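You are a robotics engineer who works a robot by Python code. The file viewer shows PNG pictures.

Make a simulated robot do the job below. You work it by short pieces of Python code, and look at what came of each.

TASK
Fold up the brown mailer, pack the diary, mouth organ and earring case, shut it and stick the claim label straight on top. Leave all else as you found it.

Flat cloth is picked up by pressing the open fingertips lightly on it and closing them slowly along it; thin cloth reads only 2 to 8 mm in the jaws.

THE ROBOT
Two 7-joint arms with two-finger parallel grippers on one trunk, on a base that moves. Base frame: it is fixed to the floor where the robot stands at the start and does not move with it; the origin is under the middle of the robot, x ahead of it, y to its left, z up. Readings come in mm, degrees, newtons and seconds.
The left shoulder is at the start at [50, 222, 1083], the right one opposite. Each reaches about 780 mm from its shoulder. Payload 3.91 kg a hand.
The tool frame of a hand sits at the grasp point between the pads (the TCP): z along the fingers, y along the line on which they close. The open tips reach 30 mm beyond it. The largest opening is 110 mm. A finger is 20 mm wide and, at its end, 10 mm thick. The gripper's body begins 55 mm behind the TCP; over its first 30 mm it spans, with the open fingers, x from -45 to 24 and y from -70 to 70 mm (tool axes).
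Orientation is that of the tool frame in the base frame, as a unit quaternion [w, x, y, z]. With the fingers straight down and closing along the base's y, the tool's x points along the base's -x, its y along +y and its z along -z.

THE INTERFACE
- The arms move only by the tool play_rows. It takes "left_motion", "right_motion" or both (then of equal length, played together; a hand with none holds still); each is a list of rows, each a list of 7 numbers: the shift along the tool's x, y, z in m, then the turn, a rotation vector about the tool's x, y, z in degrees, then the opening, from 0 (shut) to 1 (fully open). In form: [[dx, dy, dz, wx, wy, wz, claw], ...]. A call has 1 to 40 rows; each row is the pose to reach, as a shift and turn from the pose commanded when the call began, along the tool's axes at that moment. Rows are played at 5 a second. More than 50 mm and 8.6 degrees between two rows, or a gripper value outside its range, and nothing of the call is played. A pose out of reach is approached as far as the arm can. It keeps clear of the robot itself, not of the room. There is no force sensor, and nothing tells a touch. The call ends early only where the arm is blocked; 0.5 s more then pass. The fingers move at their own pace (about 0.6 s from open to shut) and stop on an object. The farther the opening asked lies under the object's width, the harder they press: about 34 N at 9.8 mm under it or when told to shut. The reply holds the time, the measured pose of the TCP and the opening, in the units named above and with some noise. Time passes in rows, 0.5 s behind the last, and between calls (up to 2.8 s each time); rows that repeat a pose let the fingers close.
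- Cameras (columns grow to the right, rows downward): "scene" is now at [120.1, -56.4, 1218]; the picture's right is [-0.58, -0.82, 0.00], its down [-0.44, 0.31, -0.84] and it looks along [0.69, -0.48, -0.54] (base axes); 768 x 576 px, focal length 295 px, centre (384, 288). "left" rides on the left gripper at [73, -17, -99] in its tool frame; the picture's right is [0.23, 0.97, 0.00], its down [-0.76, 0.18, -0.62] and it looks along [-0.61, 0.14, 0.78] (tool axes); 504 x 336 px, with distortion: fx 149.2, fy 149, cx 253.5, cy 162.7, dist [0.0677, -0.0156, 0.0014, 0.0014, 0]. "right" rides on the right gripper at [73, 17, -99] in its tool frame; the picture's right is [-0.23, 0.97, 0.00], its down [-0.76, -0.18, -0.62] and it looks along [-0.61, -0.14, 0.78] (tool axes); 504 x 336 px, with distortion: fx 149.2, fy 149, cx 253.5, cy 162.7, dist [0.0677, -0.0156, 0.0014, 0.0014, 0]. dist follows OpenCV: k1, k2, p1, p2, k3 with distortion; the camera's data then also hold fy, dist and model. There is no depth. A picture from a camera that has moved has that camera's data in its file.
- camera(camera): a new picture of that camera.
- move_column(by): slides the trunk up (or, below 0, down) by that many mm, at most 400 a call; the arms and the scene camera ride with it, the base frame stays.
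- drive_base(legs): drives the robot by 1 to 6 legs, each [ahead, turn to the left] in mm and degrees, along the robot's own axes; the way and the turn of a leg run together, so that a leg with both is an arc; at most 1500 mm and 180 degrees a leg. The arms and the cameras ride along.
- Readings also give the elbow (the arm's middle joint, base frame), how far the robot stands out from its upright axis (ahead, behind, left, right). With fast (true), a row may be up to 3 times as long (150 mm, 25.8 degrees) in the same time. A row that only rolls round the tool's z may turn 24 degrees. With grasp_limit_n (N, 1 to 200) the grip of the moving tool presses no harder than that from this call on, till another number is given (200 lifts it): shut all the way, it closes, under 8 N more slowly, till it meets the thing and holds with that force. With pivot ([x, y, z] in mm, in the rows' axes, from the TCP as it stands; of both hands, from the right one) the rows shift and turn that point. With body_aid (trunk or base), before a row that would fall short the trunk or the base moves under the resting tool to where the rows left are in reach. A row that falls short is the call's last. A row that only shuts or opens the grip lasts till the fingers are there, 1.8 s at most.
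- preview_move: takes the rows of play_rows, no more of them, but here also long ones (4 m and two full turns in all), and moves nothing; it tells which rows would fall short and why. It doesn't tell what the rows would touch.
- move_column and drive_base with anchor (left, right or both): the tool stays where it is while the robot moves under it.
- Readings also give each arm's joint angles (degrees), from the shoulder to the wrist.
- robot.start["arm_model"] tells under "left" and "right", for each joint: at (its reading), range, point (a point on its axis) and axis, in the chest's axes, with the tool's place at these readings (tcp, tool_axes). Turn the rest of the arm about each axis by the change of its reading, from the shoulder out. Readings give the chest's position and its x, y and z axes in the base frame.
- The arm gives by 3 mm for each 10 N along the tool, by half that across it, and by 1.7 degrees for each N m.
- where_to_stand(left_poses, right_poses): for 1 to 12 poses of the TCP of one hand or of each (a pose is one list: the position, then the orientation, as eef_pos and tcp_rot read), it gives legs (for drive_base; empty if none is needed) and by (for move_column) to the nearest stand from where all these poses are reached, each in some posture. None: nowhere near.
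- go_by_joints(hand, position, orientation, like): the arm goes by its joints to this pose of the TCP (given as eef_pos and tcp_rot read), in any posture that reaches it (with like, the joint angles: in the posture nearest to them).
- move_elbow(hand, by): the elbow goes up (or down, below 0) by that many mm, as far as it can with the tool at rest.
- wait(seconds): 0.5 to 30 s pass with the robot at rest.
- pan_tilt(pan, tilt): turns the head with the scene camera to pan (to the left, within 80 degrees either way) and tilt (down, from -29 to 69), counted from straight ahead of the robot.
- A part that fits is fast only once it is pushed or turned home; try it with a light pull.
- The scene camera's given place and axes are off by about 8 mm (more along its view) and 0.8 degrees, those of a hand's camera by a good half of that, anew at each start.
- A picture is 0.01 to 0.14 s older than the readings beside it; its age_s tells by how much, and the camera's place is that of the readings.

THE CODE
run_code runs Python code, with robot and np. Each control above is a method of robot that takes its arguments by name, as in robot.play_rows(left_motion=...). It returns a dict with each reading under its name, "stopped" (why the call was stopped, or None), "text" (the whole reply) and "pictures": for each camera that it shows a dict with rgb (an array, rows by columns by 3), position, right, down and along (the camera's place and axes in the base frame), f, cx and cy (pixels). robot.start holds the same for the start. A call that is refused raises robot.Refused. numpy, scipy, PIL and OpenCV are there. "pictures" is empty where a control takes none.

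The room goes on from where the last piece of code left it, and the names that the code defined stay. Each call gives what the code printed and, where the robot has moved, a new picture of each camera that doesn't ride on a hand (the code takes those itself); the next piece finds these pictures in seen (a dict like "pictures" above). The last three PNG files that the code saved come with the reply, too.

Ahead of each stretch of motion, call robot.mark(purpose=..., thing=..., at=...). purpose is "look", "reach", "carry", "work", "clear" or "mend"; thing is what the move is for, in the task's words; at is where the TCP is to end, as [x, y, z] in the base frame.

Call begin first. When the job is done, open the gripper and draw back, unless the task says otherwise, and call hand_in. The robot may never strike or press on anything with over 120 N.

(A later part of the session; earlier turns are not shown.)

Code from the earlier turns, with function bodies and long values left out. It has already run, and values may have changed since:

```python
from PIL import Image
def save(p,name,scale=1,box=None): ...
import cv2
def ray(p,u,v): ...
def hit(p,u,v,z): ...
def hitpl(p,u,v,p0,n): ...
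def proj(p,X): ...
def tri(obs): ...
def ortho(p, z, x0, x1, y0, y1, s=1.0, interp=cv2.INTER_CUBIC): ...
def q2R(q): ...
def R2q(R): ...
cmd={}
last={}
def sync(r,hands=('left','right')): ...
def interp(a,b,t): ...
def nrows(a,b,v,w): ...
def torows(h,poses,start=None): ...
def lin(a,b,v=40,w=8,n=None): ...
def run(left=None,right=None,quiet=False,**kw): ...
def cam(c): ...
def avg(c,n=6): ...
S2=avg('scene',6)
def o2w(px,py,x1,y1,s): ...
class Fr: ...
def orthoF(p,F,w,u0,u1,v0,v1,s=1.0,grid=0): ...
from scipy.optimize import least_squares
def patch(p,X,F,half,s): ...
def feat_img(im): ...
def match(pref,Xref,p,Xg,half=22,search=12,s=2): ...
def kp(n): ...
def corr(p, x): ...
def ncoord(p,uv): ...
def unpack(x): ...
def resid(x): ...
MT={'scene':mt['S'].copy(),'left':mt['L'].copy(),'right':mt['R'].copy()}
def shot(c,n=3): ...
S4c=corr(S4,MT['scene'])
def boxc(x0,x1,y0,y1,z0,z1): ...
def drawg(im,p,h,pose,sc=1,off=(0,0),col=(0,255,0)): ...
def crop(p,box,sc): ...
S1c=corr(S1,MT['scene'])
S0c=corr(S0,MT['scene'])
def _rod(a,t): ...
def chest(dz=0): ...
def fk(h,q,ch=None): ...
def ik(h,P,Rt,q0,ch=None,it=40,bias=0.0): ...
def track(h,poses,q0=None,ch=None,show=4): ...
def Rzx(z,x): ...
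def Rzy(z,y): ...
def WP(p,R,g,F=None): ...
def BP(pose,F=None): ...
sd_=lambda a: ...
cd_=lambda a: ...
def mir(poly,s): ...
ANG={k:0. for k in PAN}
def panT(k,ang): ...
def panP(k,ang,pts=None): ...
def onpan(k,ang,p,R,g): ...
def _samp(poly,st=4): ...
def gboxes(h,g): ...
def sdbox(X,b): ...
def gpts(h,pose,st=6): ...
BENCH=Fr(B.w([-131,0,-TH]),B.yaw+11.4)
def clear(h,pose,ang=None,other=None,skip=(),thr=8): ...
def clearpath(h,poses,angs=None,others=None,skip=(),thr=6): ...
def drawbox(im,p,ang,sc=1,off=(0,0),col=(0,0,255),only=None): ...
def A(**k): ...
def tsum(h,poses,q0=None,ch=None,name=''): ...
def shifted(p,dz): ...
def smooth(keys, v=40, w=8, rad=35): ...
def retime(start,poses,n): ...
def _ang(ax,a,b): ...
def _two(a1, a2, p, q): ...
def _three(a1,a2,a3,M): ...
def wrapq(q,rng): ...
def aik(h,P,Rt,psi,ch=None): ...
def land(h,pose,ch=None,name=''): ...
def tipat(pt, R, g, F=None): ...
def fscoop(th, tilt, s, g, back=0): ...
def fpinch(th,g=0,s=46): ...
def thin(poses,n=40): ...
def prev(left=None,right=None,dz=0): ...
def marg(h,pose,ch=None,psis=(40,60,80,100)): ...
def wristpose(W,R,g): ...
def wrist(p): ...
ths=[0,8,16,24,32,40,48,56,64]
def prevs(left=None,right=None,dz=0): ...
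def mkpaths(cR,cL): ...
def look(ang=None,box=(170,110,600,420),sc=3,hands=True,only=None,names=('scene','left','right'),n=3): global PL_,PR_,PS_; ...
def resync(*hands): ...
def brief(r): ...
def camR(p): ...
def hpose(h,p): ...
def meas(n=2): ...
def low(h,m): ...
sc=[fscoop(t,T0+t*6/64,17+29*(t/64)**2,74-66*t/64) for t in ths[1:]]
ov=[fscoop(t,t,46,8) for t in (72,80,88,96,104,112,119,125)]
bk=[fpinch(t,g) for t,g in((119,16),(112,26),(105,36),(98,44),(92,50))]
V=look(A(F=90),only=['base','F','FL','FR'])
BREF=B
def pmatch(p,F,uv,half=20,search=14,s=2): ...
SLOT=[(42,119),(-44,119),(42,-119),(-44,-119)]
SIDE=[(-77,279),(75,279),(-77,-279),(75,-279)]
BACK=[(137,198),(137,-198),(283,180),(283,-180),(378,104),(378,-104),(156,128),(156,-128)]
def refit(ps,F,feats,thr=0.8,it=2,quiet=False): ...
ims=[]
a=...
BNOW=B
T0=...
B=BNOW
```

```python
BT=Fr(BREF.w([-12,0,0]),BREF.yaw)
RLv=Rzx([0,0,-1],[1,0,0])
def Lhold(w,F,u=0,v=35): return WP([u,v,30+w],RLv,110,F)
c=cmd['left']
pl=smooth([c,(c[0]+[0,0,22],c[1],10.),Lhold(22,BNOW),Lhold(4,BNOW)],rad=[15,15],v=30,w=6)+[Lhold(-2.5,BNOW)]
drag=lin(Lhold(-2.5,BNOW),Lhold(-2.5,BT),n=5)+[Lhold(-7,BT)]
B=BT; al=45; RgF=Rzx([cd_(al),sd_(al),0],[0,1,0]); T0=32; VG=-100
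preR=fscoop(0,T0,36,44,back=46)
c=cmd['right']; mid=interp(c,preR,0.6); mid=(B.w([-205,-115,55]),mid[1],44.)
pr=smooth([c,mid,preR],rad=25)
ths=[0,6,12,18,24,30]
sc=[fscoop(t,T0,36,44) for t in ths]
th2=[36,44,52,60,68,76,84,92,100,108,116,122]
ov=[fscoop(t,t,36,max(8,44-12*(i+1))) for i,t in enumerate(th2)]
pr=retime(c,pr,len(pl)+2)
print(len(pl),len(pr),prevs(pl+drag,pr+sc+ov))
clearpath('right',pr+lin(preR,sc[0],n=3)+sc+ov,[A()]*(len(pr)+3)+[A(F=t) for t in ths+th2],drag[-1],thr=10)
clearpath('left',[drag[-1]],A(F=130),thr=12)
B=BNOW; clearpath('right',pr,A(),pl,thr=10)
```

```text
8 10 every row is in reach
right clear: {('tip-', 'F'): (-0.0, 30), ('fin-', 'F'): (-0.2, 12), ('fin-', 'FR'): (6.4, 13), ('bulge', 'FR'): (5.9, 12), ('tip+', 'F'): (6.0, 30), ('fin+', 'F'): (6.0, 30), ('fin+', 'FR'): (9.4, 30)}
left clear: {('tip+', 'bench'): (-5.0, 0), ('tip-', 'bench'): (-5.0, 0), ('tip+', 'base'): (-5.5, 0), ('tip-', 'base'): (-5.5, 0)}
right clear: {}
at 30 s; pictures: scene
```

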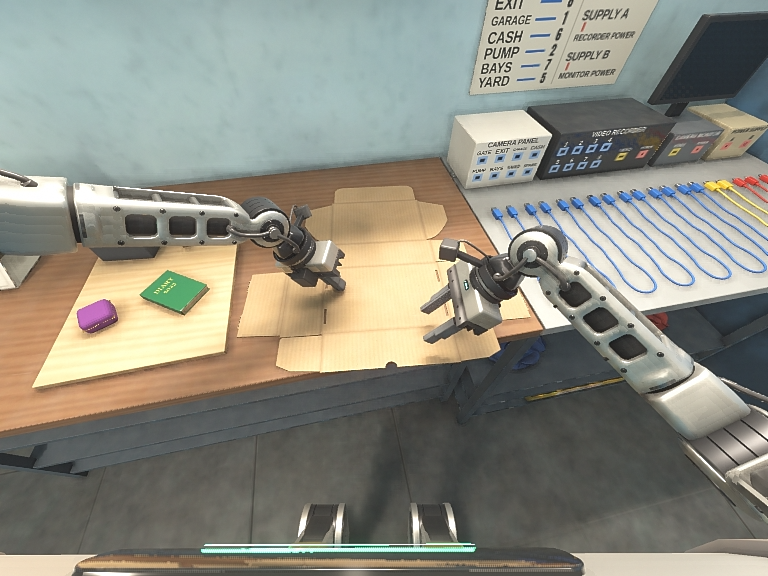

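```python
BT=Fr(BREF.w([-12,-6,0]),BREF.yaw)
c=cmd['left']
pl=smooth([c,(c[0]+[0,0,26],c[1],20.),Lhold(26,BNOW),Lhold(5,BNOW)],rad=[15,15],v=26,w=6)+[Lhold(-2.5,BNOW)]
drag=lin(Lhold(-2.5,BNOW),Lhold(-2.5,BT),n=5)+[Lhold(-7,BT)]
clearpath('left',pl[1:-1],A(),thr=6)
B=BT; preR=fscoop(0,T0,36,44,back=46)
c=cmd['right']; mid=interp(c,preR,0.6); mid=(B.w([-205,-115,55]),mid[1],44.)
pr=retime(c,smooth([c,mid,preR],rad=25),len(pl)+3)
robot.mark(purpose='mend',thing='brown mailer: new hold, draw it back over the bench edge',at=drag[-1][0].tolist())
r=run(pl+drag,pr)
V=look(names=('scene',))
B=refit([V['scene']],BT,SLOT+SIDE+BACK)
V=look(A())
```

```text
left clear: {('tip+', 'base'): (5.0, 5), ('tip-', 'base'): (5.0, 5)}
left B [ 2.5 35.4 31.5] err [2.5 0.4 8.5] rot [ 0.  -0.6  0.4] open 109.8 q [88, 7, -120, 76, -85, 60, 69]
right B [-188.3  -96.7   14.4] err [-0.1 -0.9 -0. ] rot [ 0.  -0.2 -0.2] open 44.2 q [-28, 50, -32, 123, -143, 3, -84]
t 33.4 stopped None chest [36.0, -380.7, 1202.6]
fit n 12 res 4.2 0.95 vs ref [5.6 1.8 0. ] 3.92
at 33 s; pictures: scene, s.png, h.png
```

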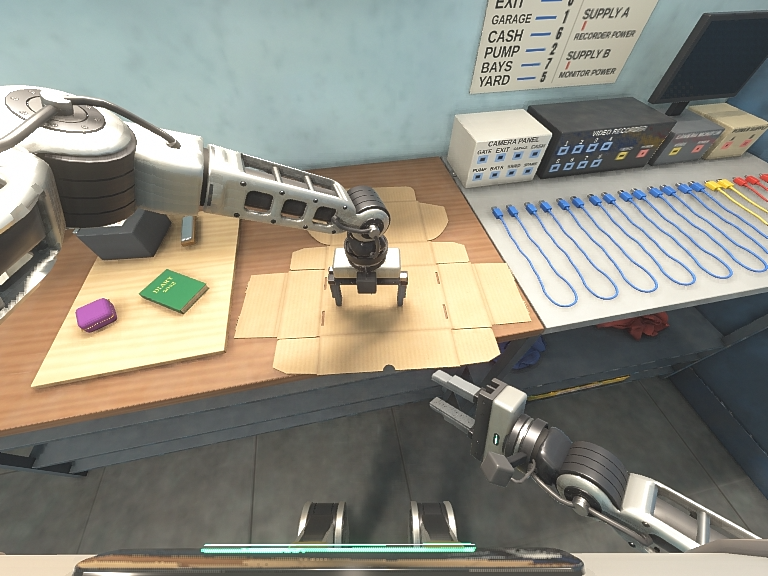

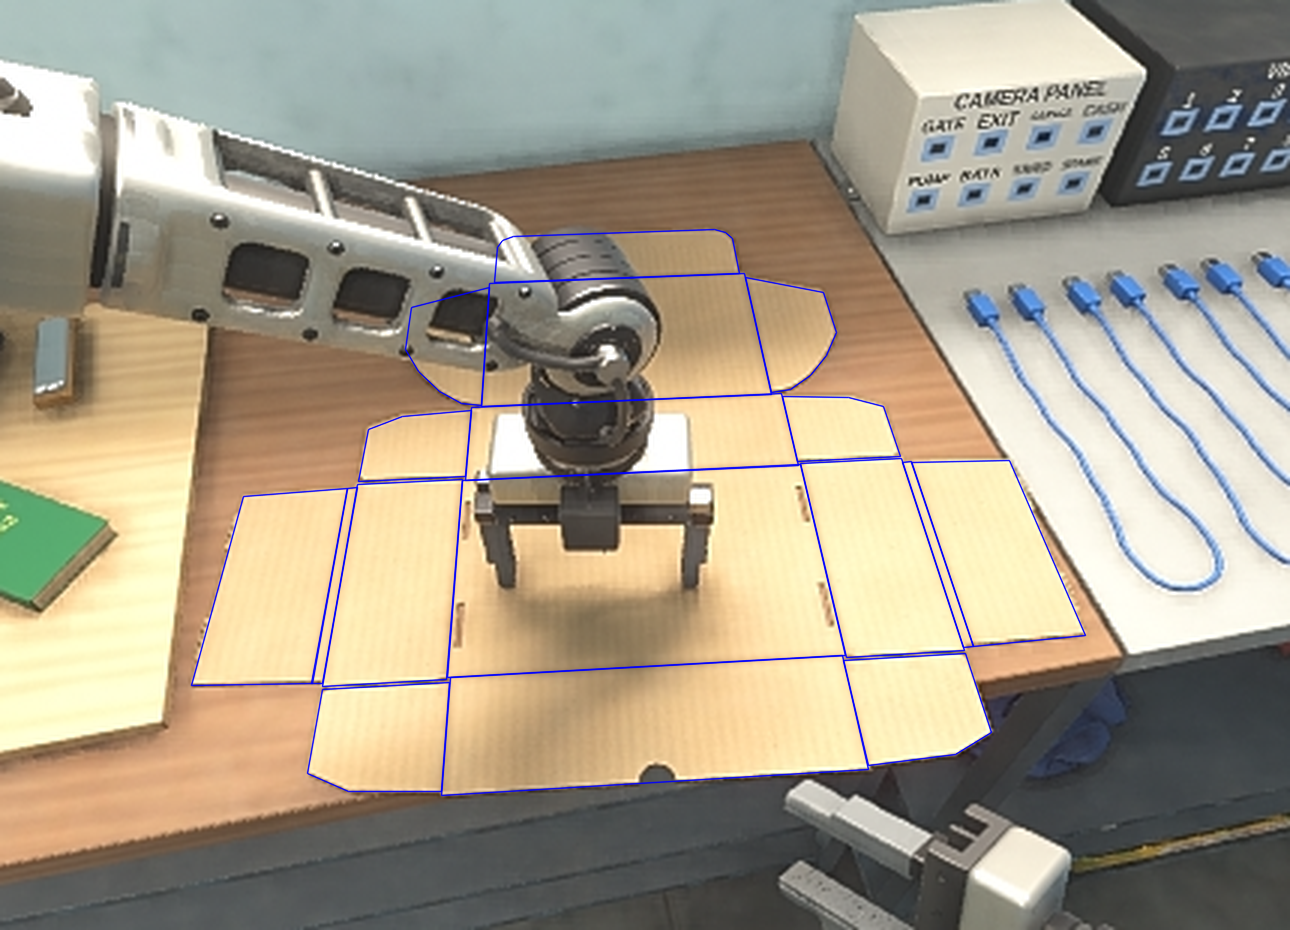

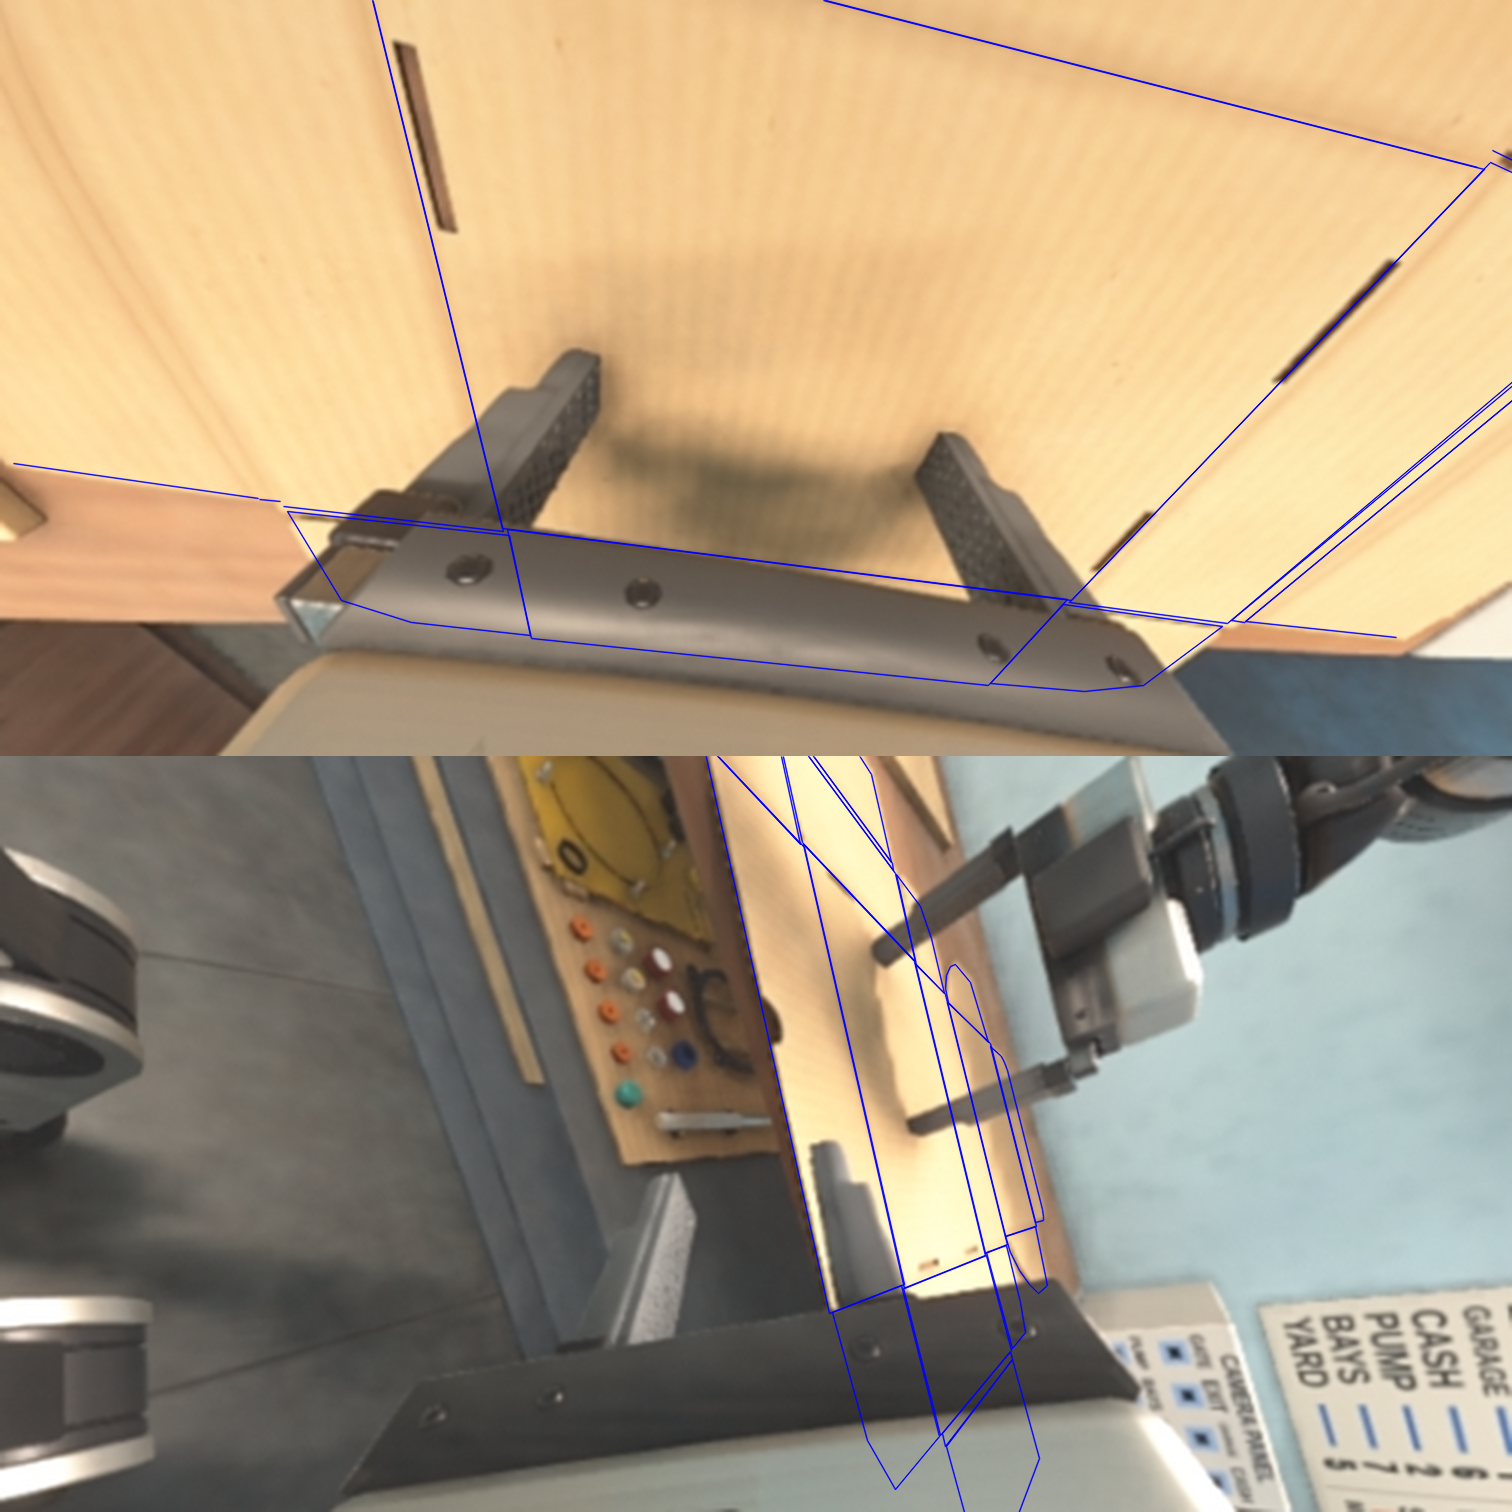

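```python
ths=[0,6,12,18,24,30]
sc=[fscoop(t,T0,s_,44) for t,s_ in zip(ths,(33,34,35,36,36,36))]
path=smooth([cmd['right'],fscoop(0,T0,33,44,back=25),sc[0]],v=25,rad=10)
clearpath('right',path+sc,[A()]*len(path)+[A(F=t) for t in ths],cmd['left'],thr=10)
robot.mark(purpose='work',thing='brown mailer: front wall',at=sc[-1][0].tolist())
r=run(right=path+sc[1:])
V=look(A(F=30),only=['base','F','FL','FR'])
```

```text
right clear: {('tip-', 'bench'): (4.4, 5), ('tip-', 'F'): (-0.2, 2), ('fin-', 'F'): (-0.2, 2), ('fin-', 'FR'): (6.4, 3), ('bulge', 'FR'): (6.9, 6)}
left B [-13.1  28.6  31.5] err [2.6 0.3 8.5] rot [-0.  -0.6  0.4] open 109.8 q [88, 7, -120, 76, -85, 60, 68]
right B [-133.8  -98.5   49.8] err [-1.1 -2.7 -2.5] rot [-0.1  0.5 -0.1] open 45.0 q [0, 59, -47, 121, -132, 7, -76]
t 35.3 stopped None chest [35.6, -380.7, 1202.6]
at 35 s; pictures: scene, s.png, h.png
```

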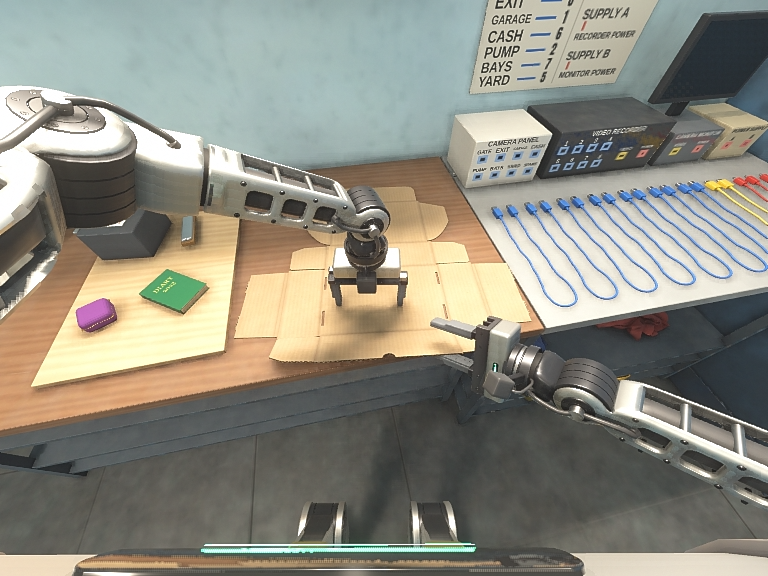

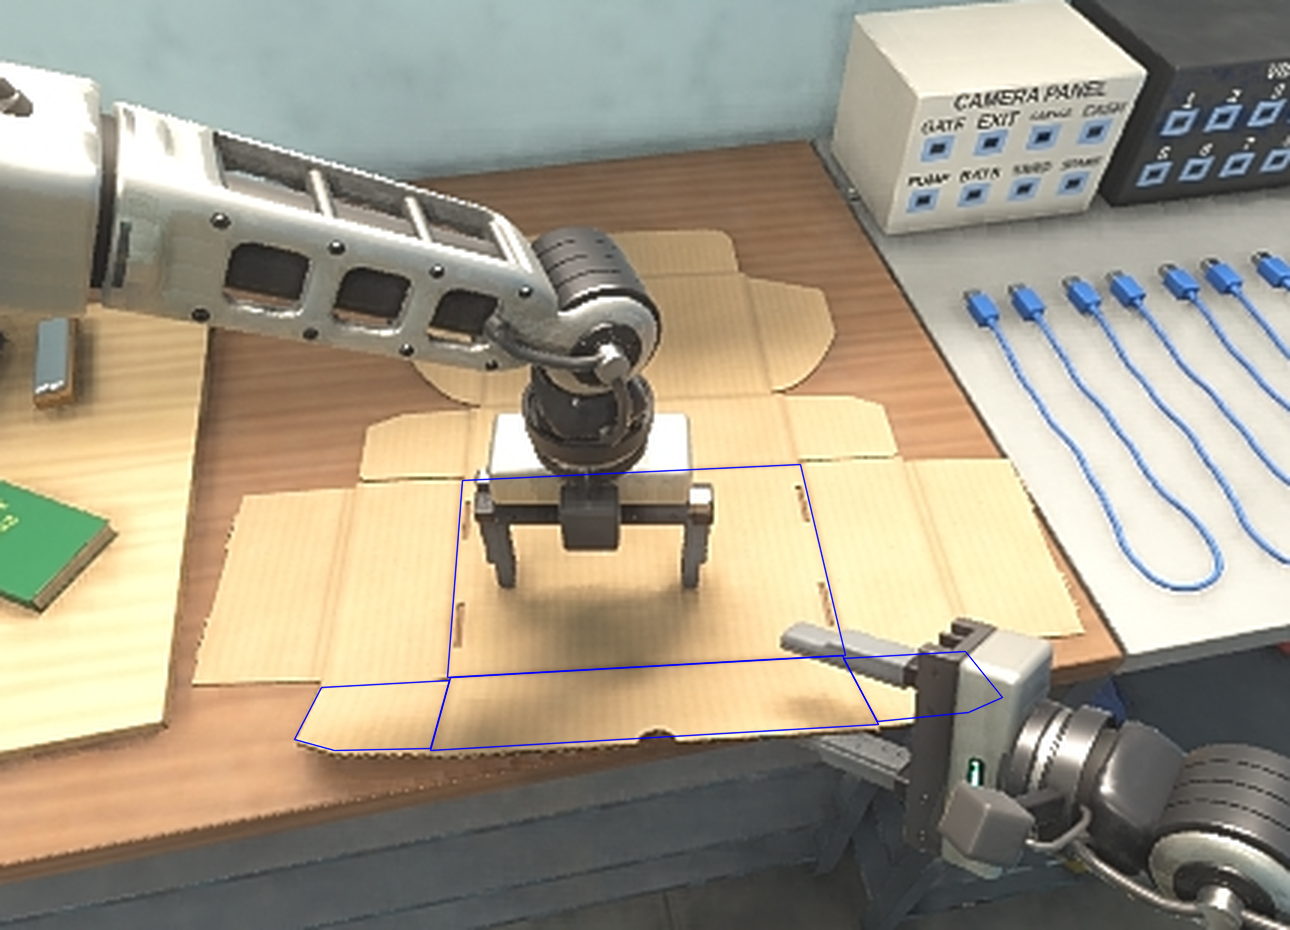

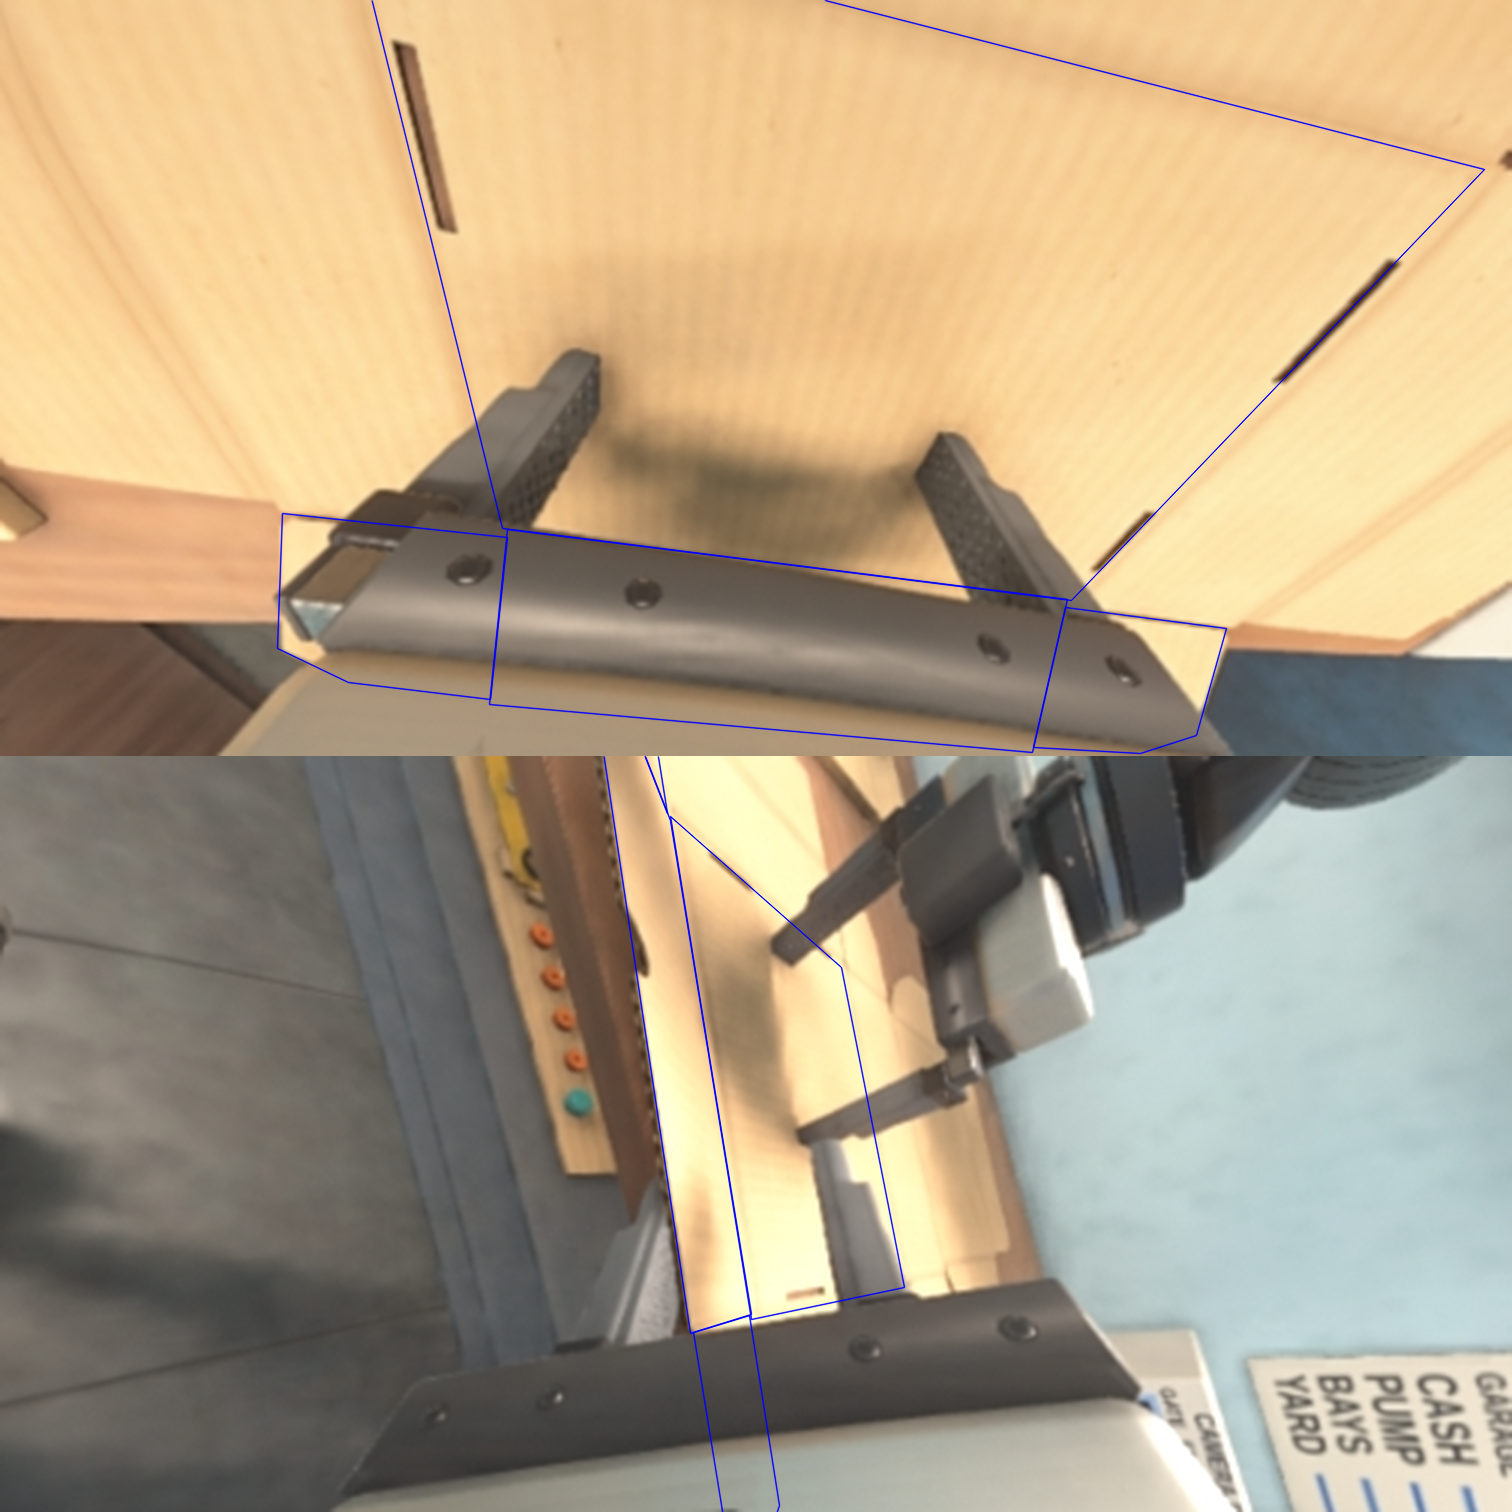

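```python
th2=[36,44,52,60,68,76,84,92,100,108,116,122,126]
ov=[fscoop(t,t,36,max(14,44-6*(i+1))) for i,t in enumerate(th2)]
bk=[fpinch(t,g,36) for t,g in((120,24),(113,34),(106,44),(99,52),(92,56))]
clearpath('right',ov+bk,[A(F=t) for t in th2+[120,113,106,99,92]],cmd['left'],thr=6,skip=('F',))
print(prevs(right=ov+bk))
robot.mark(purpose='work',thing='brown mailer: front wall',at=bk[-1][0].tolist())
r=run(right=ov+bk)
V=look(A(F=90),only=['base','F','FL','FR'])
```

```text
right clear: {}
every row is in reach
left B [-12.9  28.2  31.5] err [ 2.7 -0.1  8.5] rot [-0.  -0.6  0.4] open 109.8 q [88, 7, -120, 76, -85, 60, 68]
right B [-78.5 -97.9  70.8] err [ 1.  -2.2  0.6] rot [-0.3 -0.5 -0. ] open 56.2 q [36, 46, -52, 100, -86, 66, -60]
t 39.3 stopped None chest [36.0, -382.0, 1202.8]
at 39 s; pictures: scene, s.png, h.png
```

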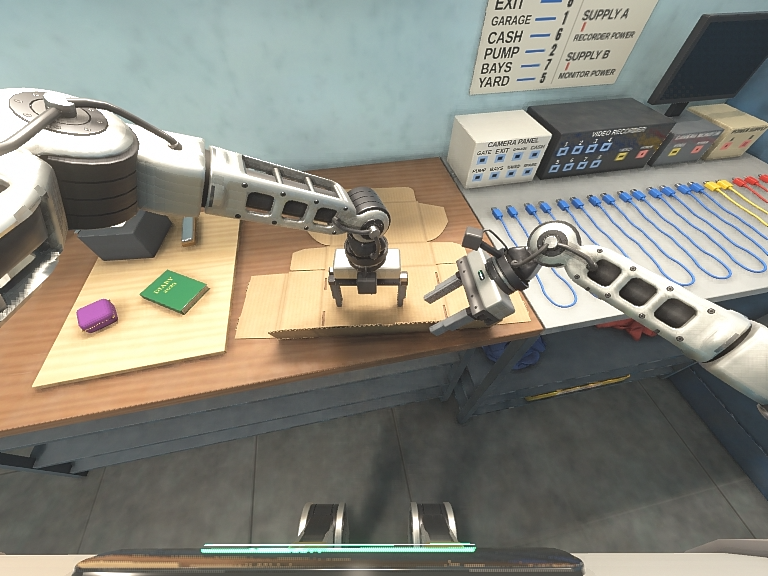

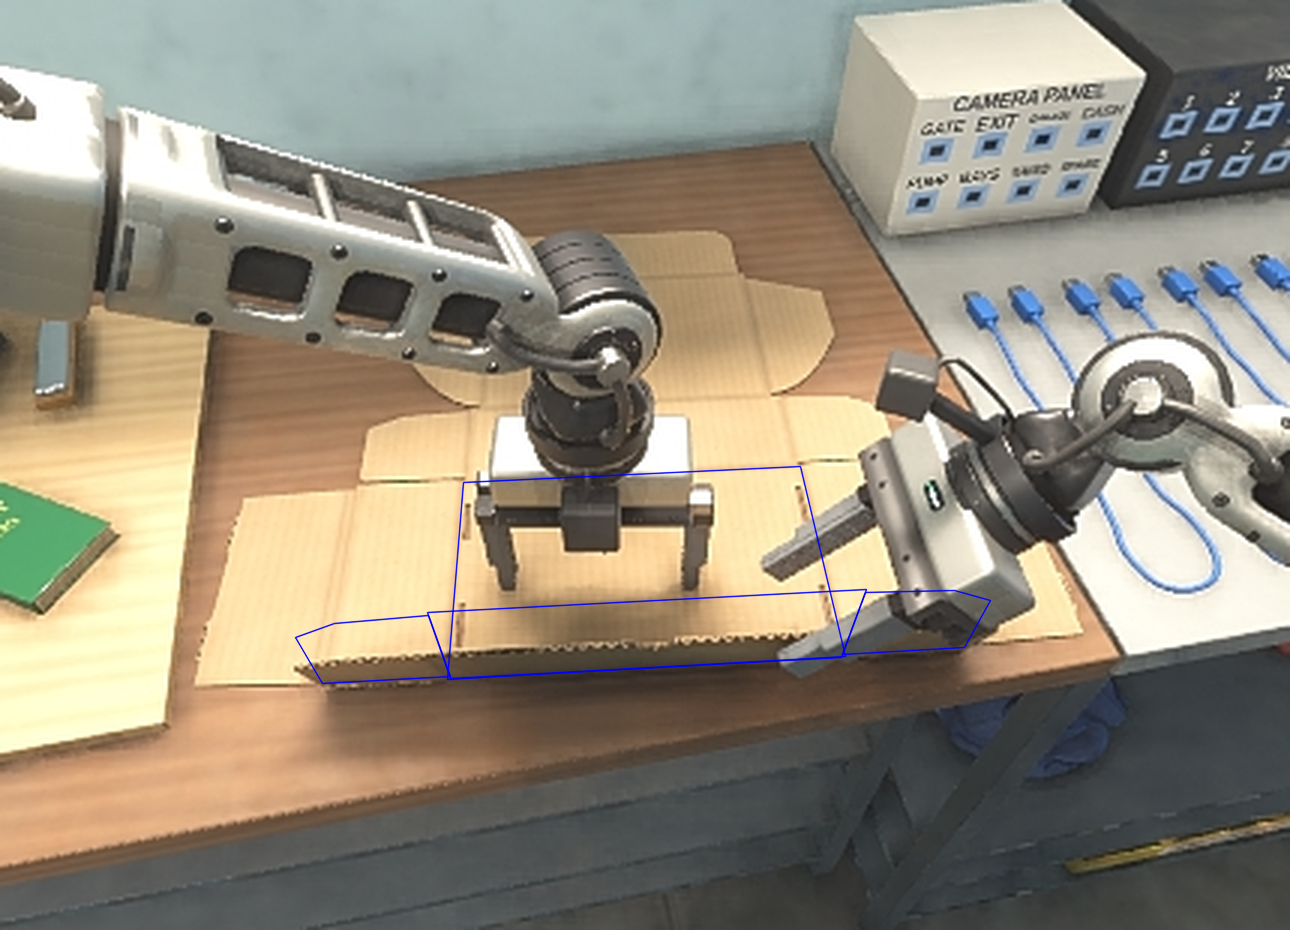

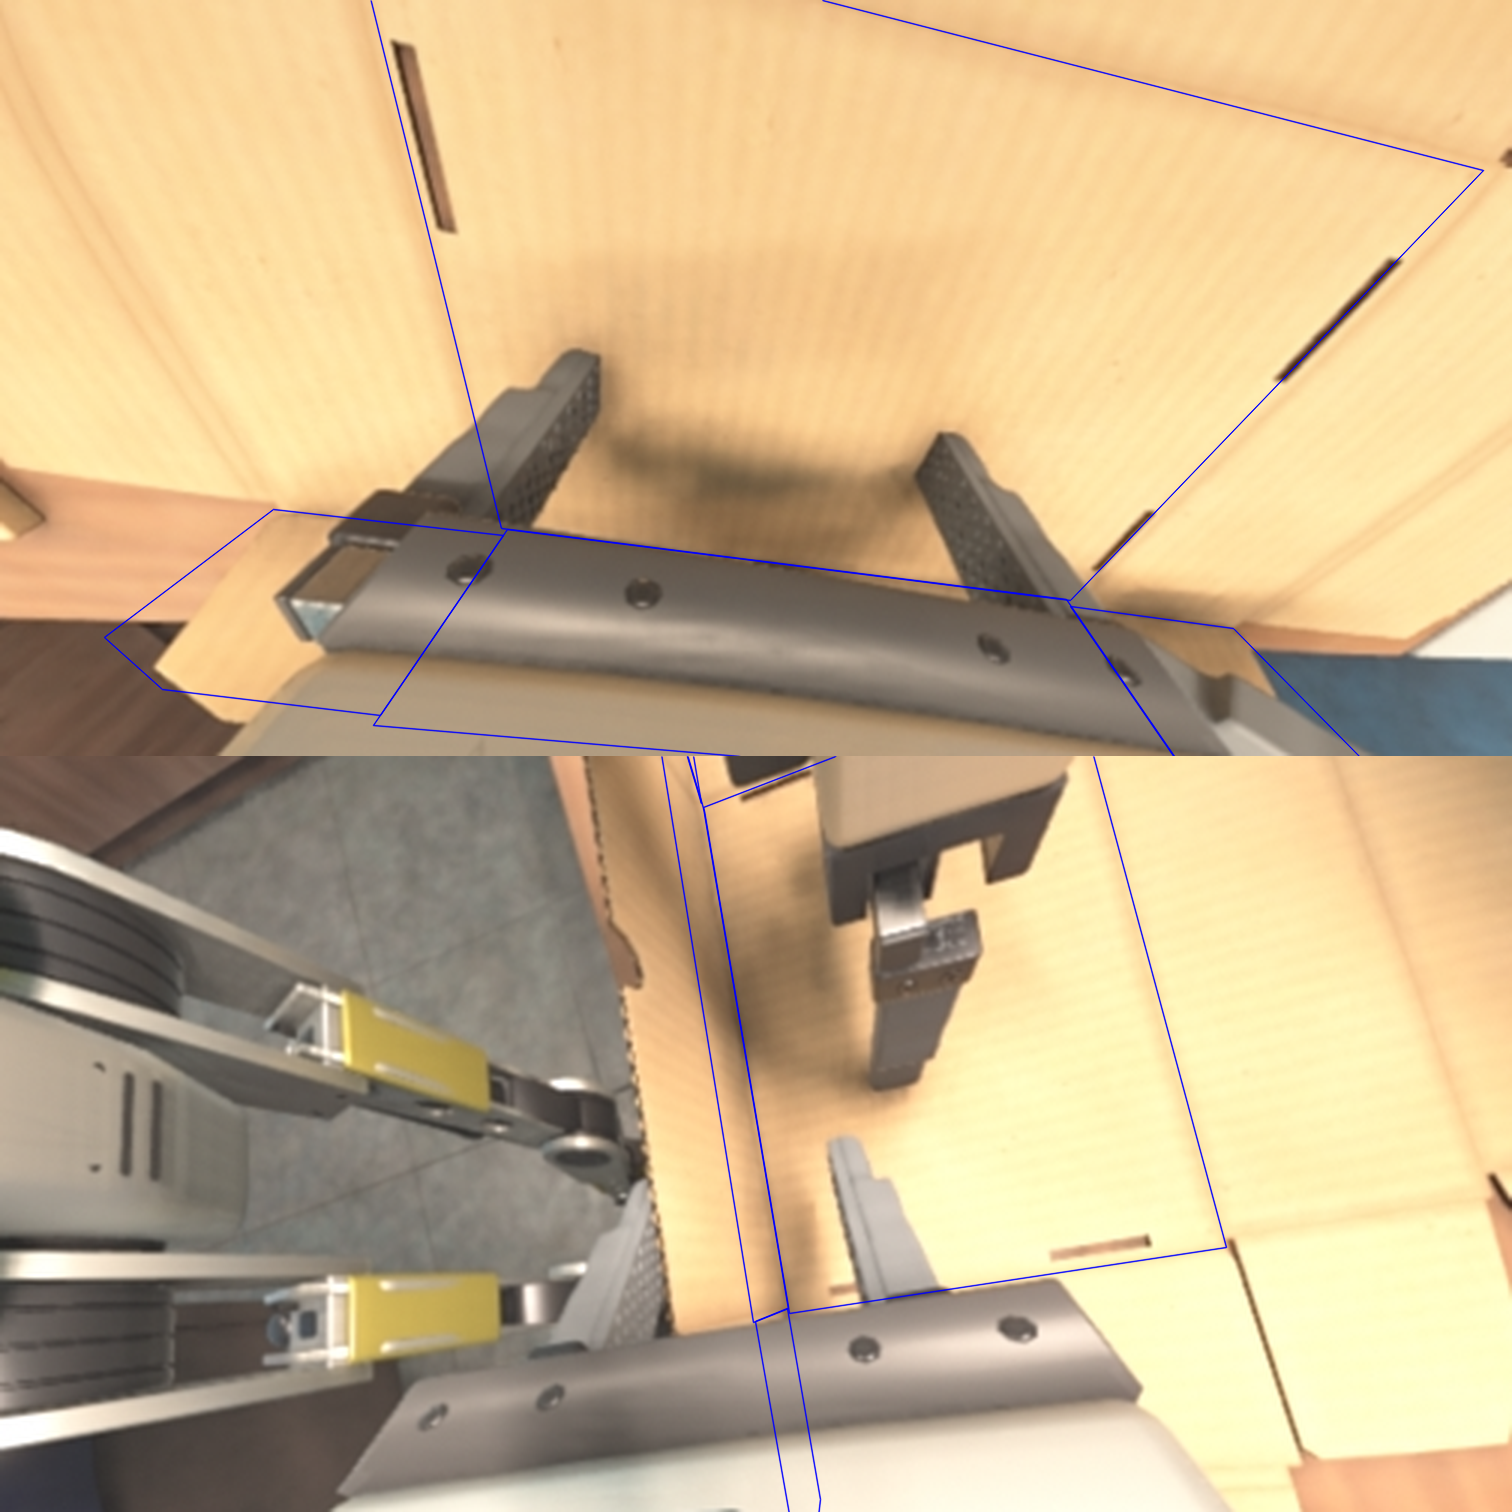

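```python
def fitang(keys,obs,ang0,show=True):
    # obs: (picture, u, v, panel, flat point a, flat point b or None): pixel lies on that point / line
    def f(x):
        ang=dict(ang0); ang.update(dict(zip(keys,x))); r=[]
        for p,u,v,k,a,b in obs:
            o,d=ray(p,u,v); Pa=B.w(panP(k,ang,[a])[0])
            if b is None: r+=list(np.cross(Pa-o,d))
            else:
                Pb=B.w(panP(k,ang,[b])[0]); n=np.cross(Pb-Pa,d); r.append((Pa-o)@n/np.linalg.norm(n))
        return np.array(r)
    s=least_squares(f,[ang0[k] for k in keys])
    if show: print(dict(zip(keys,s.x.round(1))),'res',s.fun.round(1))
    ang=dict(ang0); ang.update(dict(zip(keys,s.x))); return ang
def px(x,y,sc=3,off=(0,0)): return ((x+0.5)/sc-0.5+off[0],(y+0.5)/sc-0.5+off[1])
FE=((-157.5,-120),(-157.5,120))
a=fitang(['F'],[(V['right'],*px(598,100),'F',*FE),(V['right'],*px(640,370),'F',*FE),(V['right'],*px(665,530),'F',*FE)],A(F=70))
a=fitang(['F'],[(V['scene'],*px(500,651,3,(170,110)),'F',*FE),(V['scene'],*px(750,637,3,(170,110)),'F',*FE)],A(F=70))
a=fitang(['F'],[(V['left'],*px(154,666),'FL',(-139,200),None)],A(F=70))
m=meas()
for t in(66,68,70,72): print(t,clear('right',(m['right'][0],m['right'][1],56.2),A(F=t)))
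save(V['right'],'r.png',10,(170,100,300,210))
```

```text
{'F': np.float64(69.1)} res [-0.4 -0.1  0.5]
{'F': np.float64(70.9)} res [-0.1  0.1]
{'F': np.float64(71.3)} res [0.4 0.2 0. ]
66 {('tip-', 'F'): np.float64(-4.9742923259702465), ('fin-', 'F'): np.float64(-4.973557471915086)}
68 {('tip-', 'F'): np.float64(-2.5781727498329445), ('fin-', 'F'): np.float64(-2.577549417195325)}
70 {('tip-', 'F'): np.float64(-0.1452503381600856), ('fin-', 'F'): np.float64(-0.14462446130766438)}
72 {('tip-', 'F'): np.float64(2.321751483286686), ('fin-', 'F'): np.float64(2.322167038378499)}
at 39 s; pictures: r.png
```

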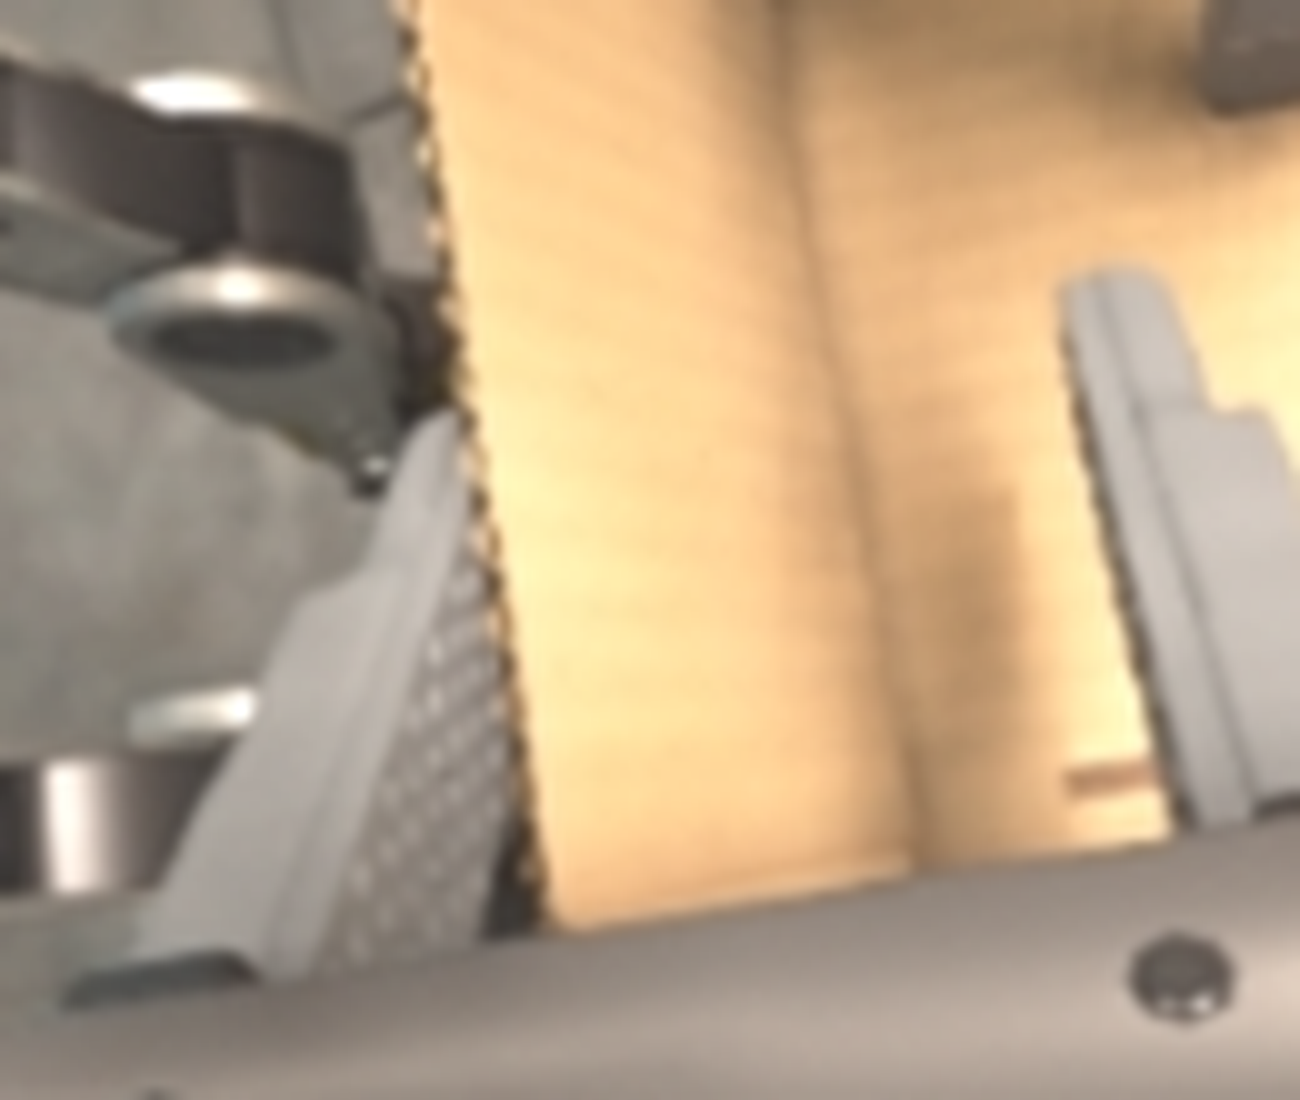

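```python
robot.mark(purpose='work',thing='brown mailer: front wall',at=cmd['right'][0].tolist())
r=run(right=[(cmd['right'][0],cmd['right'][1],100.)])
V=look(A(F=60),only=['base','F','FL','FR'],names=('scene','right'))
```

```text
left B [-12.9  28.2  31.5] err [ 2.7 -0.1  8.5] rot [-0.  -0.6  0.4] open 109.8 q [88, 7, -120, 76, -85, 60, 68]
right B [-77.1 -98.7  71.7] err [ 2.4 -2.9  1.5] rot [-0.2 -0.3 -0.3] open 99.7 q [36, 46, -52, 100, -86, 66, -60]
t 40.2 stopped None chest [36.1, -382.0, 1202.8]
at 40 s; pictures: scene, s.png, h.png
```

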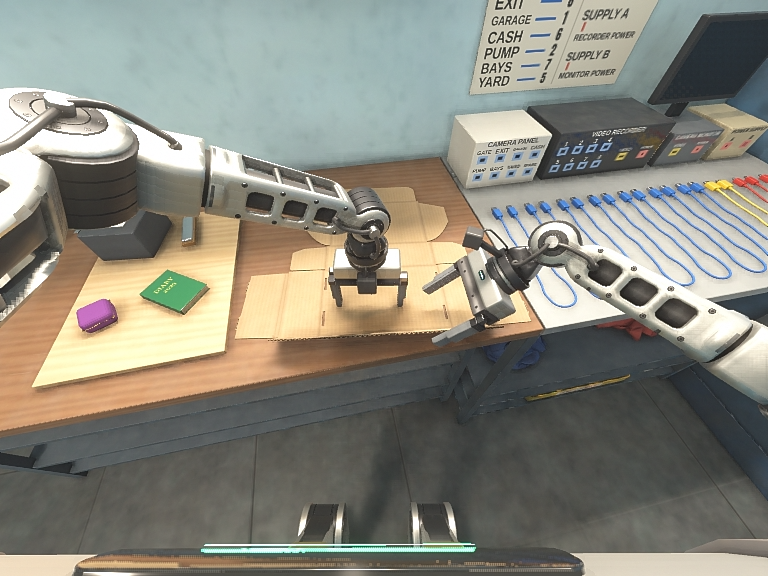

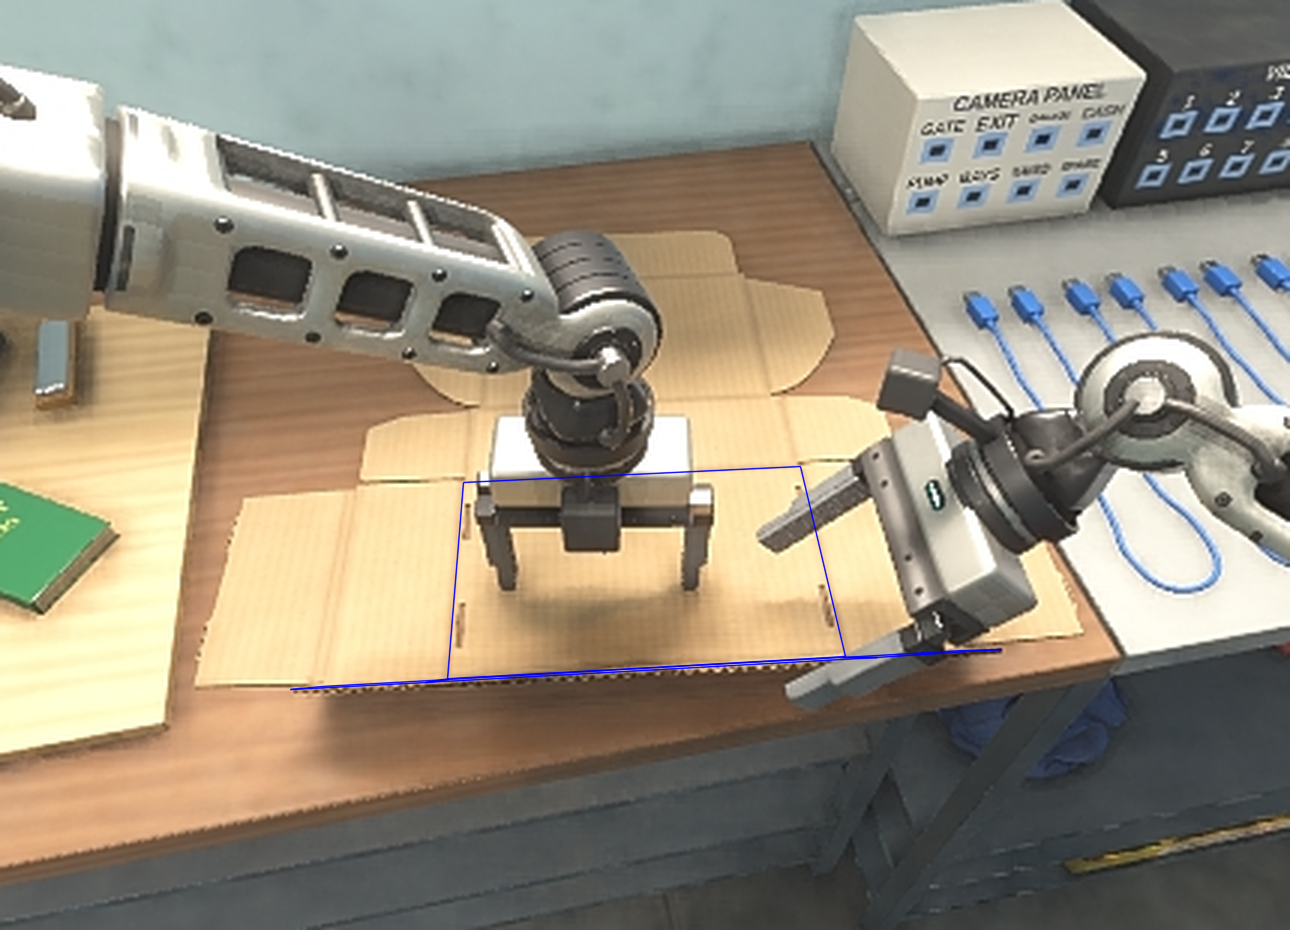

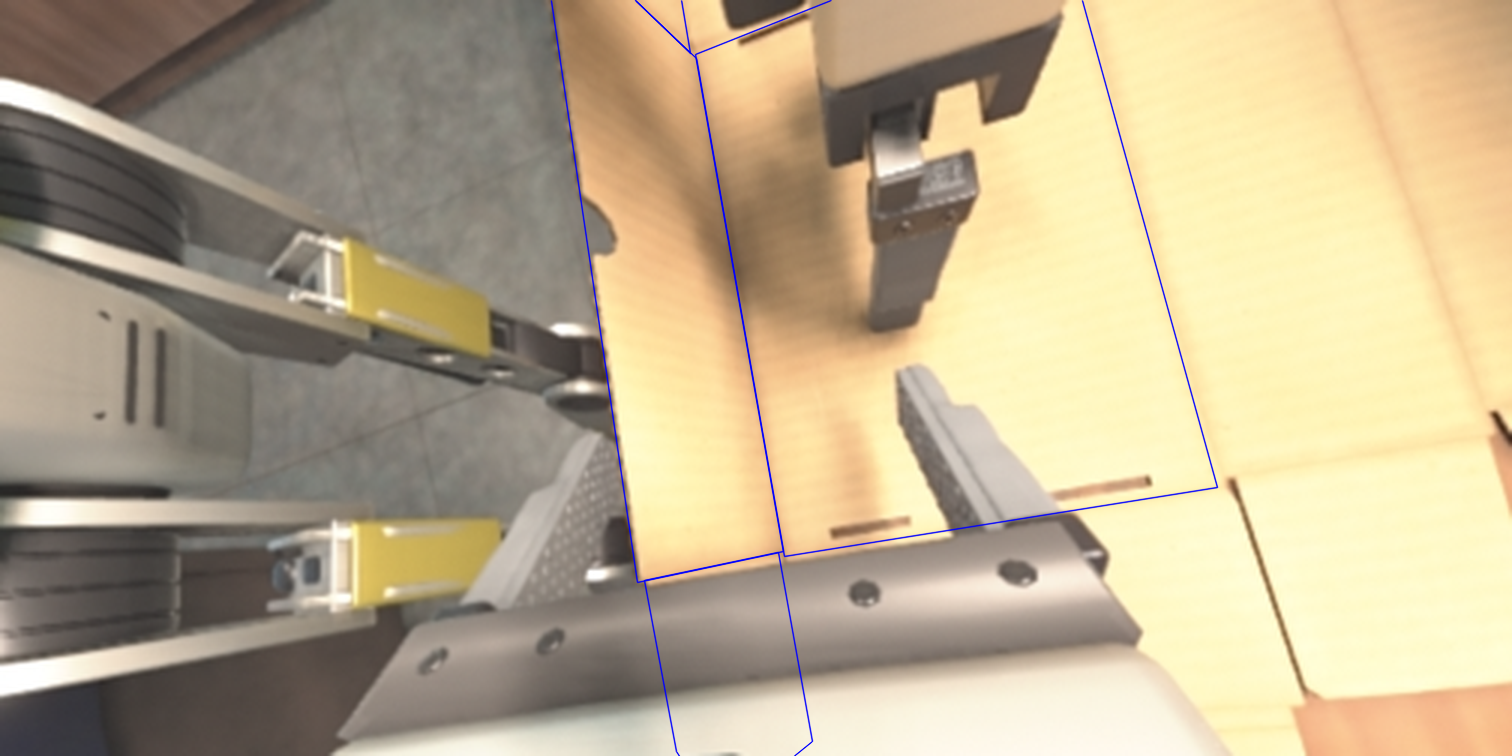

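```python
ANG['F']=59.
# shelves: triangulate front corners of the board on the top shelf and shelf edges
S2c=corr(S2,MT['scene'])
for o in([(S2c,500.5,438.5),(S0c,441,387),(S1c,664,563)],[(S2c,428,472),(S0c,381,432),(S1c,540,552)]):
    X,res=tri(o); print('shelf thing',BENCH.l(X),res)
a=crop(S2c,(0,380,768,576),2)
for d,z,col in((0,-30,(255,0,0)),(40,-330,(0,255,0)),(40,-500,(0,255,255)),(40,-670,(255,255,0))):
    uv=(proj(S2c,BENCH.w([[d,y,z] for y in(-250,1100)]))-[0,380])*2
    cv2.line(a,tuple(uv[0].astype(int)),tuple(uv[1].astype(int)),col,1)
b=crop(S4c,(0,300,768,576),2)
for d,z,col in((0,-30,(255,0,0)),(40,-330,(0,255,0)),(40,-500,(0,255,255)),(40,-670,(255,255,0))):
    uv=(proj(S4c,BENCH.w([[d,y,z] for y in(-250,1100)]))-[0,300])*2
    cv2.line(b,tuple(uv[0].astype(int)),tuple(uv[1].astype(int)),col,1)
Image.fromarray(np.vstack([a,b])).save('o.png')
print('robot in bench frame',BENCH.l([*last['robot x, y, heading'][:2],0]),last['robot x, y, heading'][2]-BENCH.yaw)
X,res=tri([(V['scene'],322,503),(V['right'],*px(640,395))]); print('knee',BENCH.l(X),res)
```

```text
shelf thing [ 166.7    59.67 -365.5 ] [1.14 0.67 0.69]
shelf thing [ 222.97  238.98 -614.54] [1.64 2.13 0.63]
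robot in bench frame [-327.9    78.12 -819.  ] -11.029999999999998
knee [-166.35  177.04 -447.15] [16.41 16.41]
at 40 s; pictures: o.png
```

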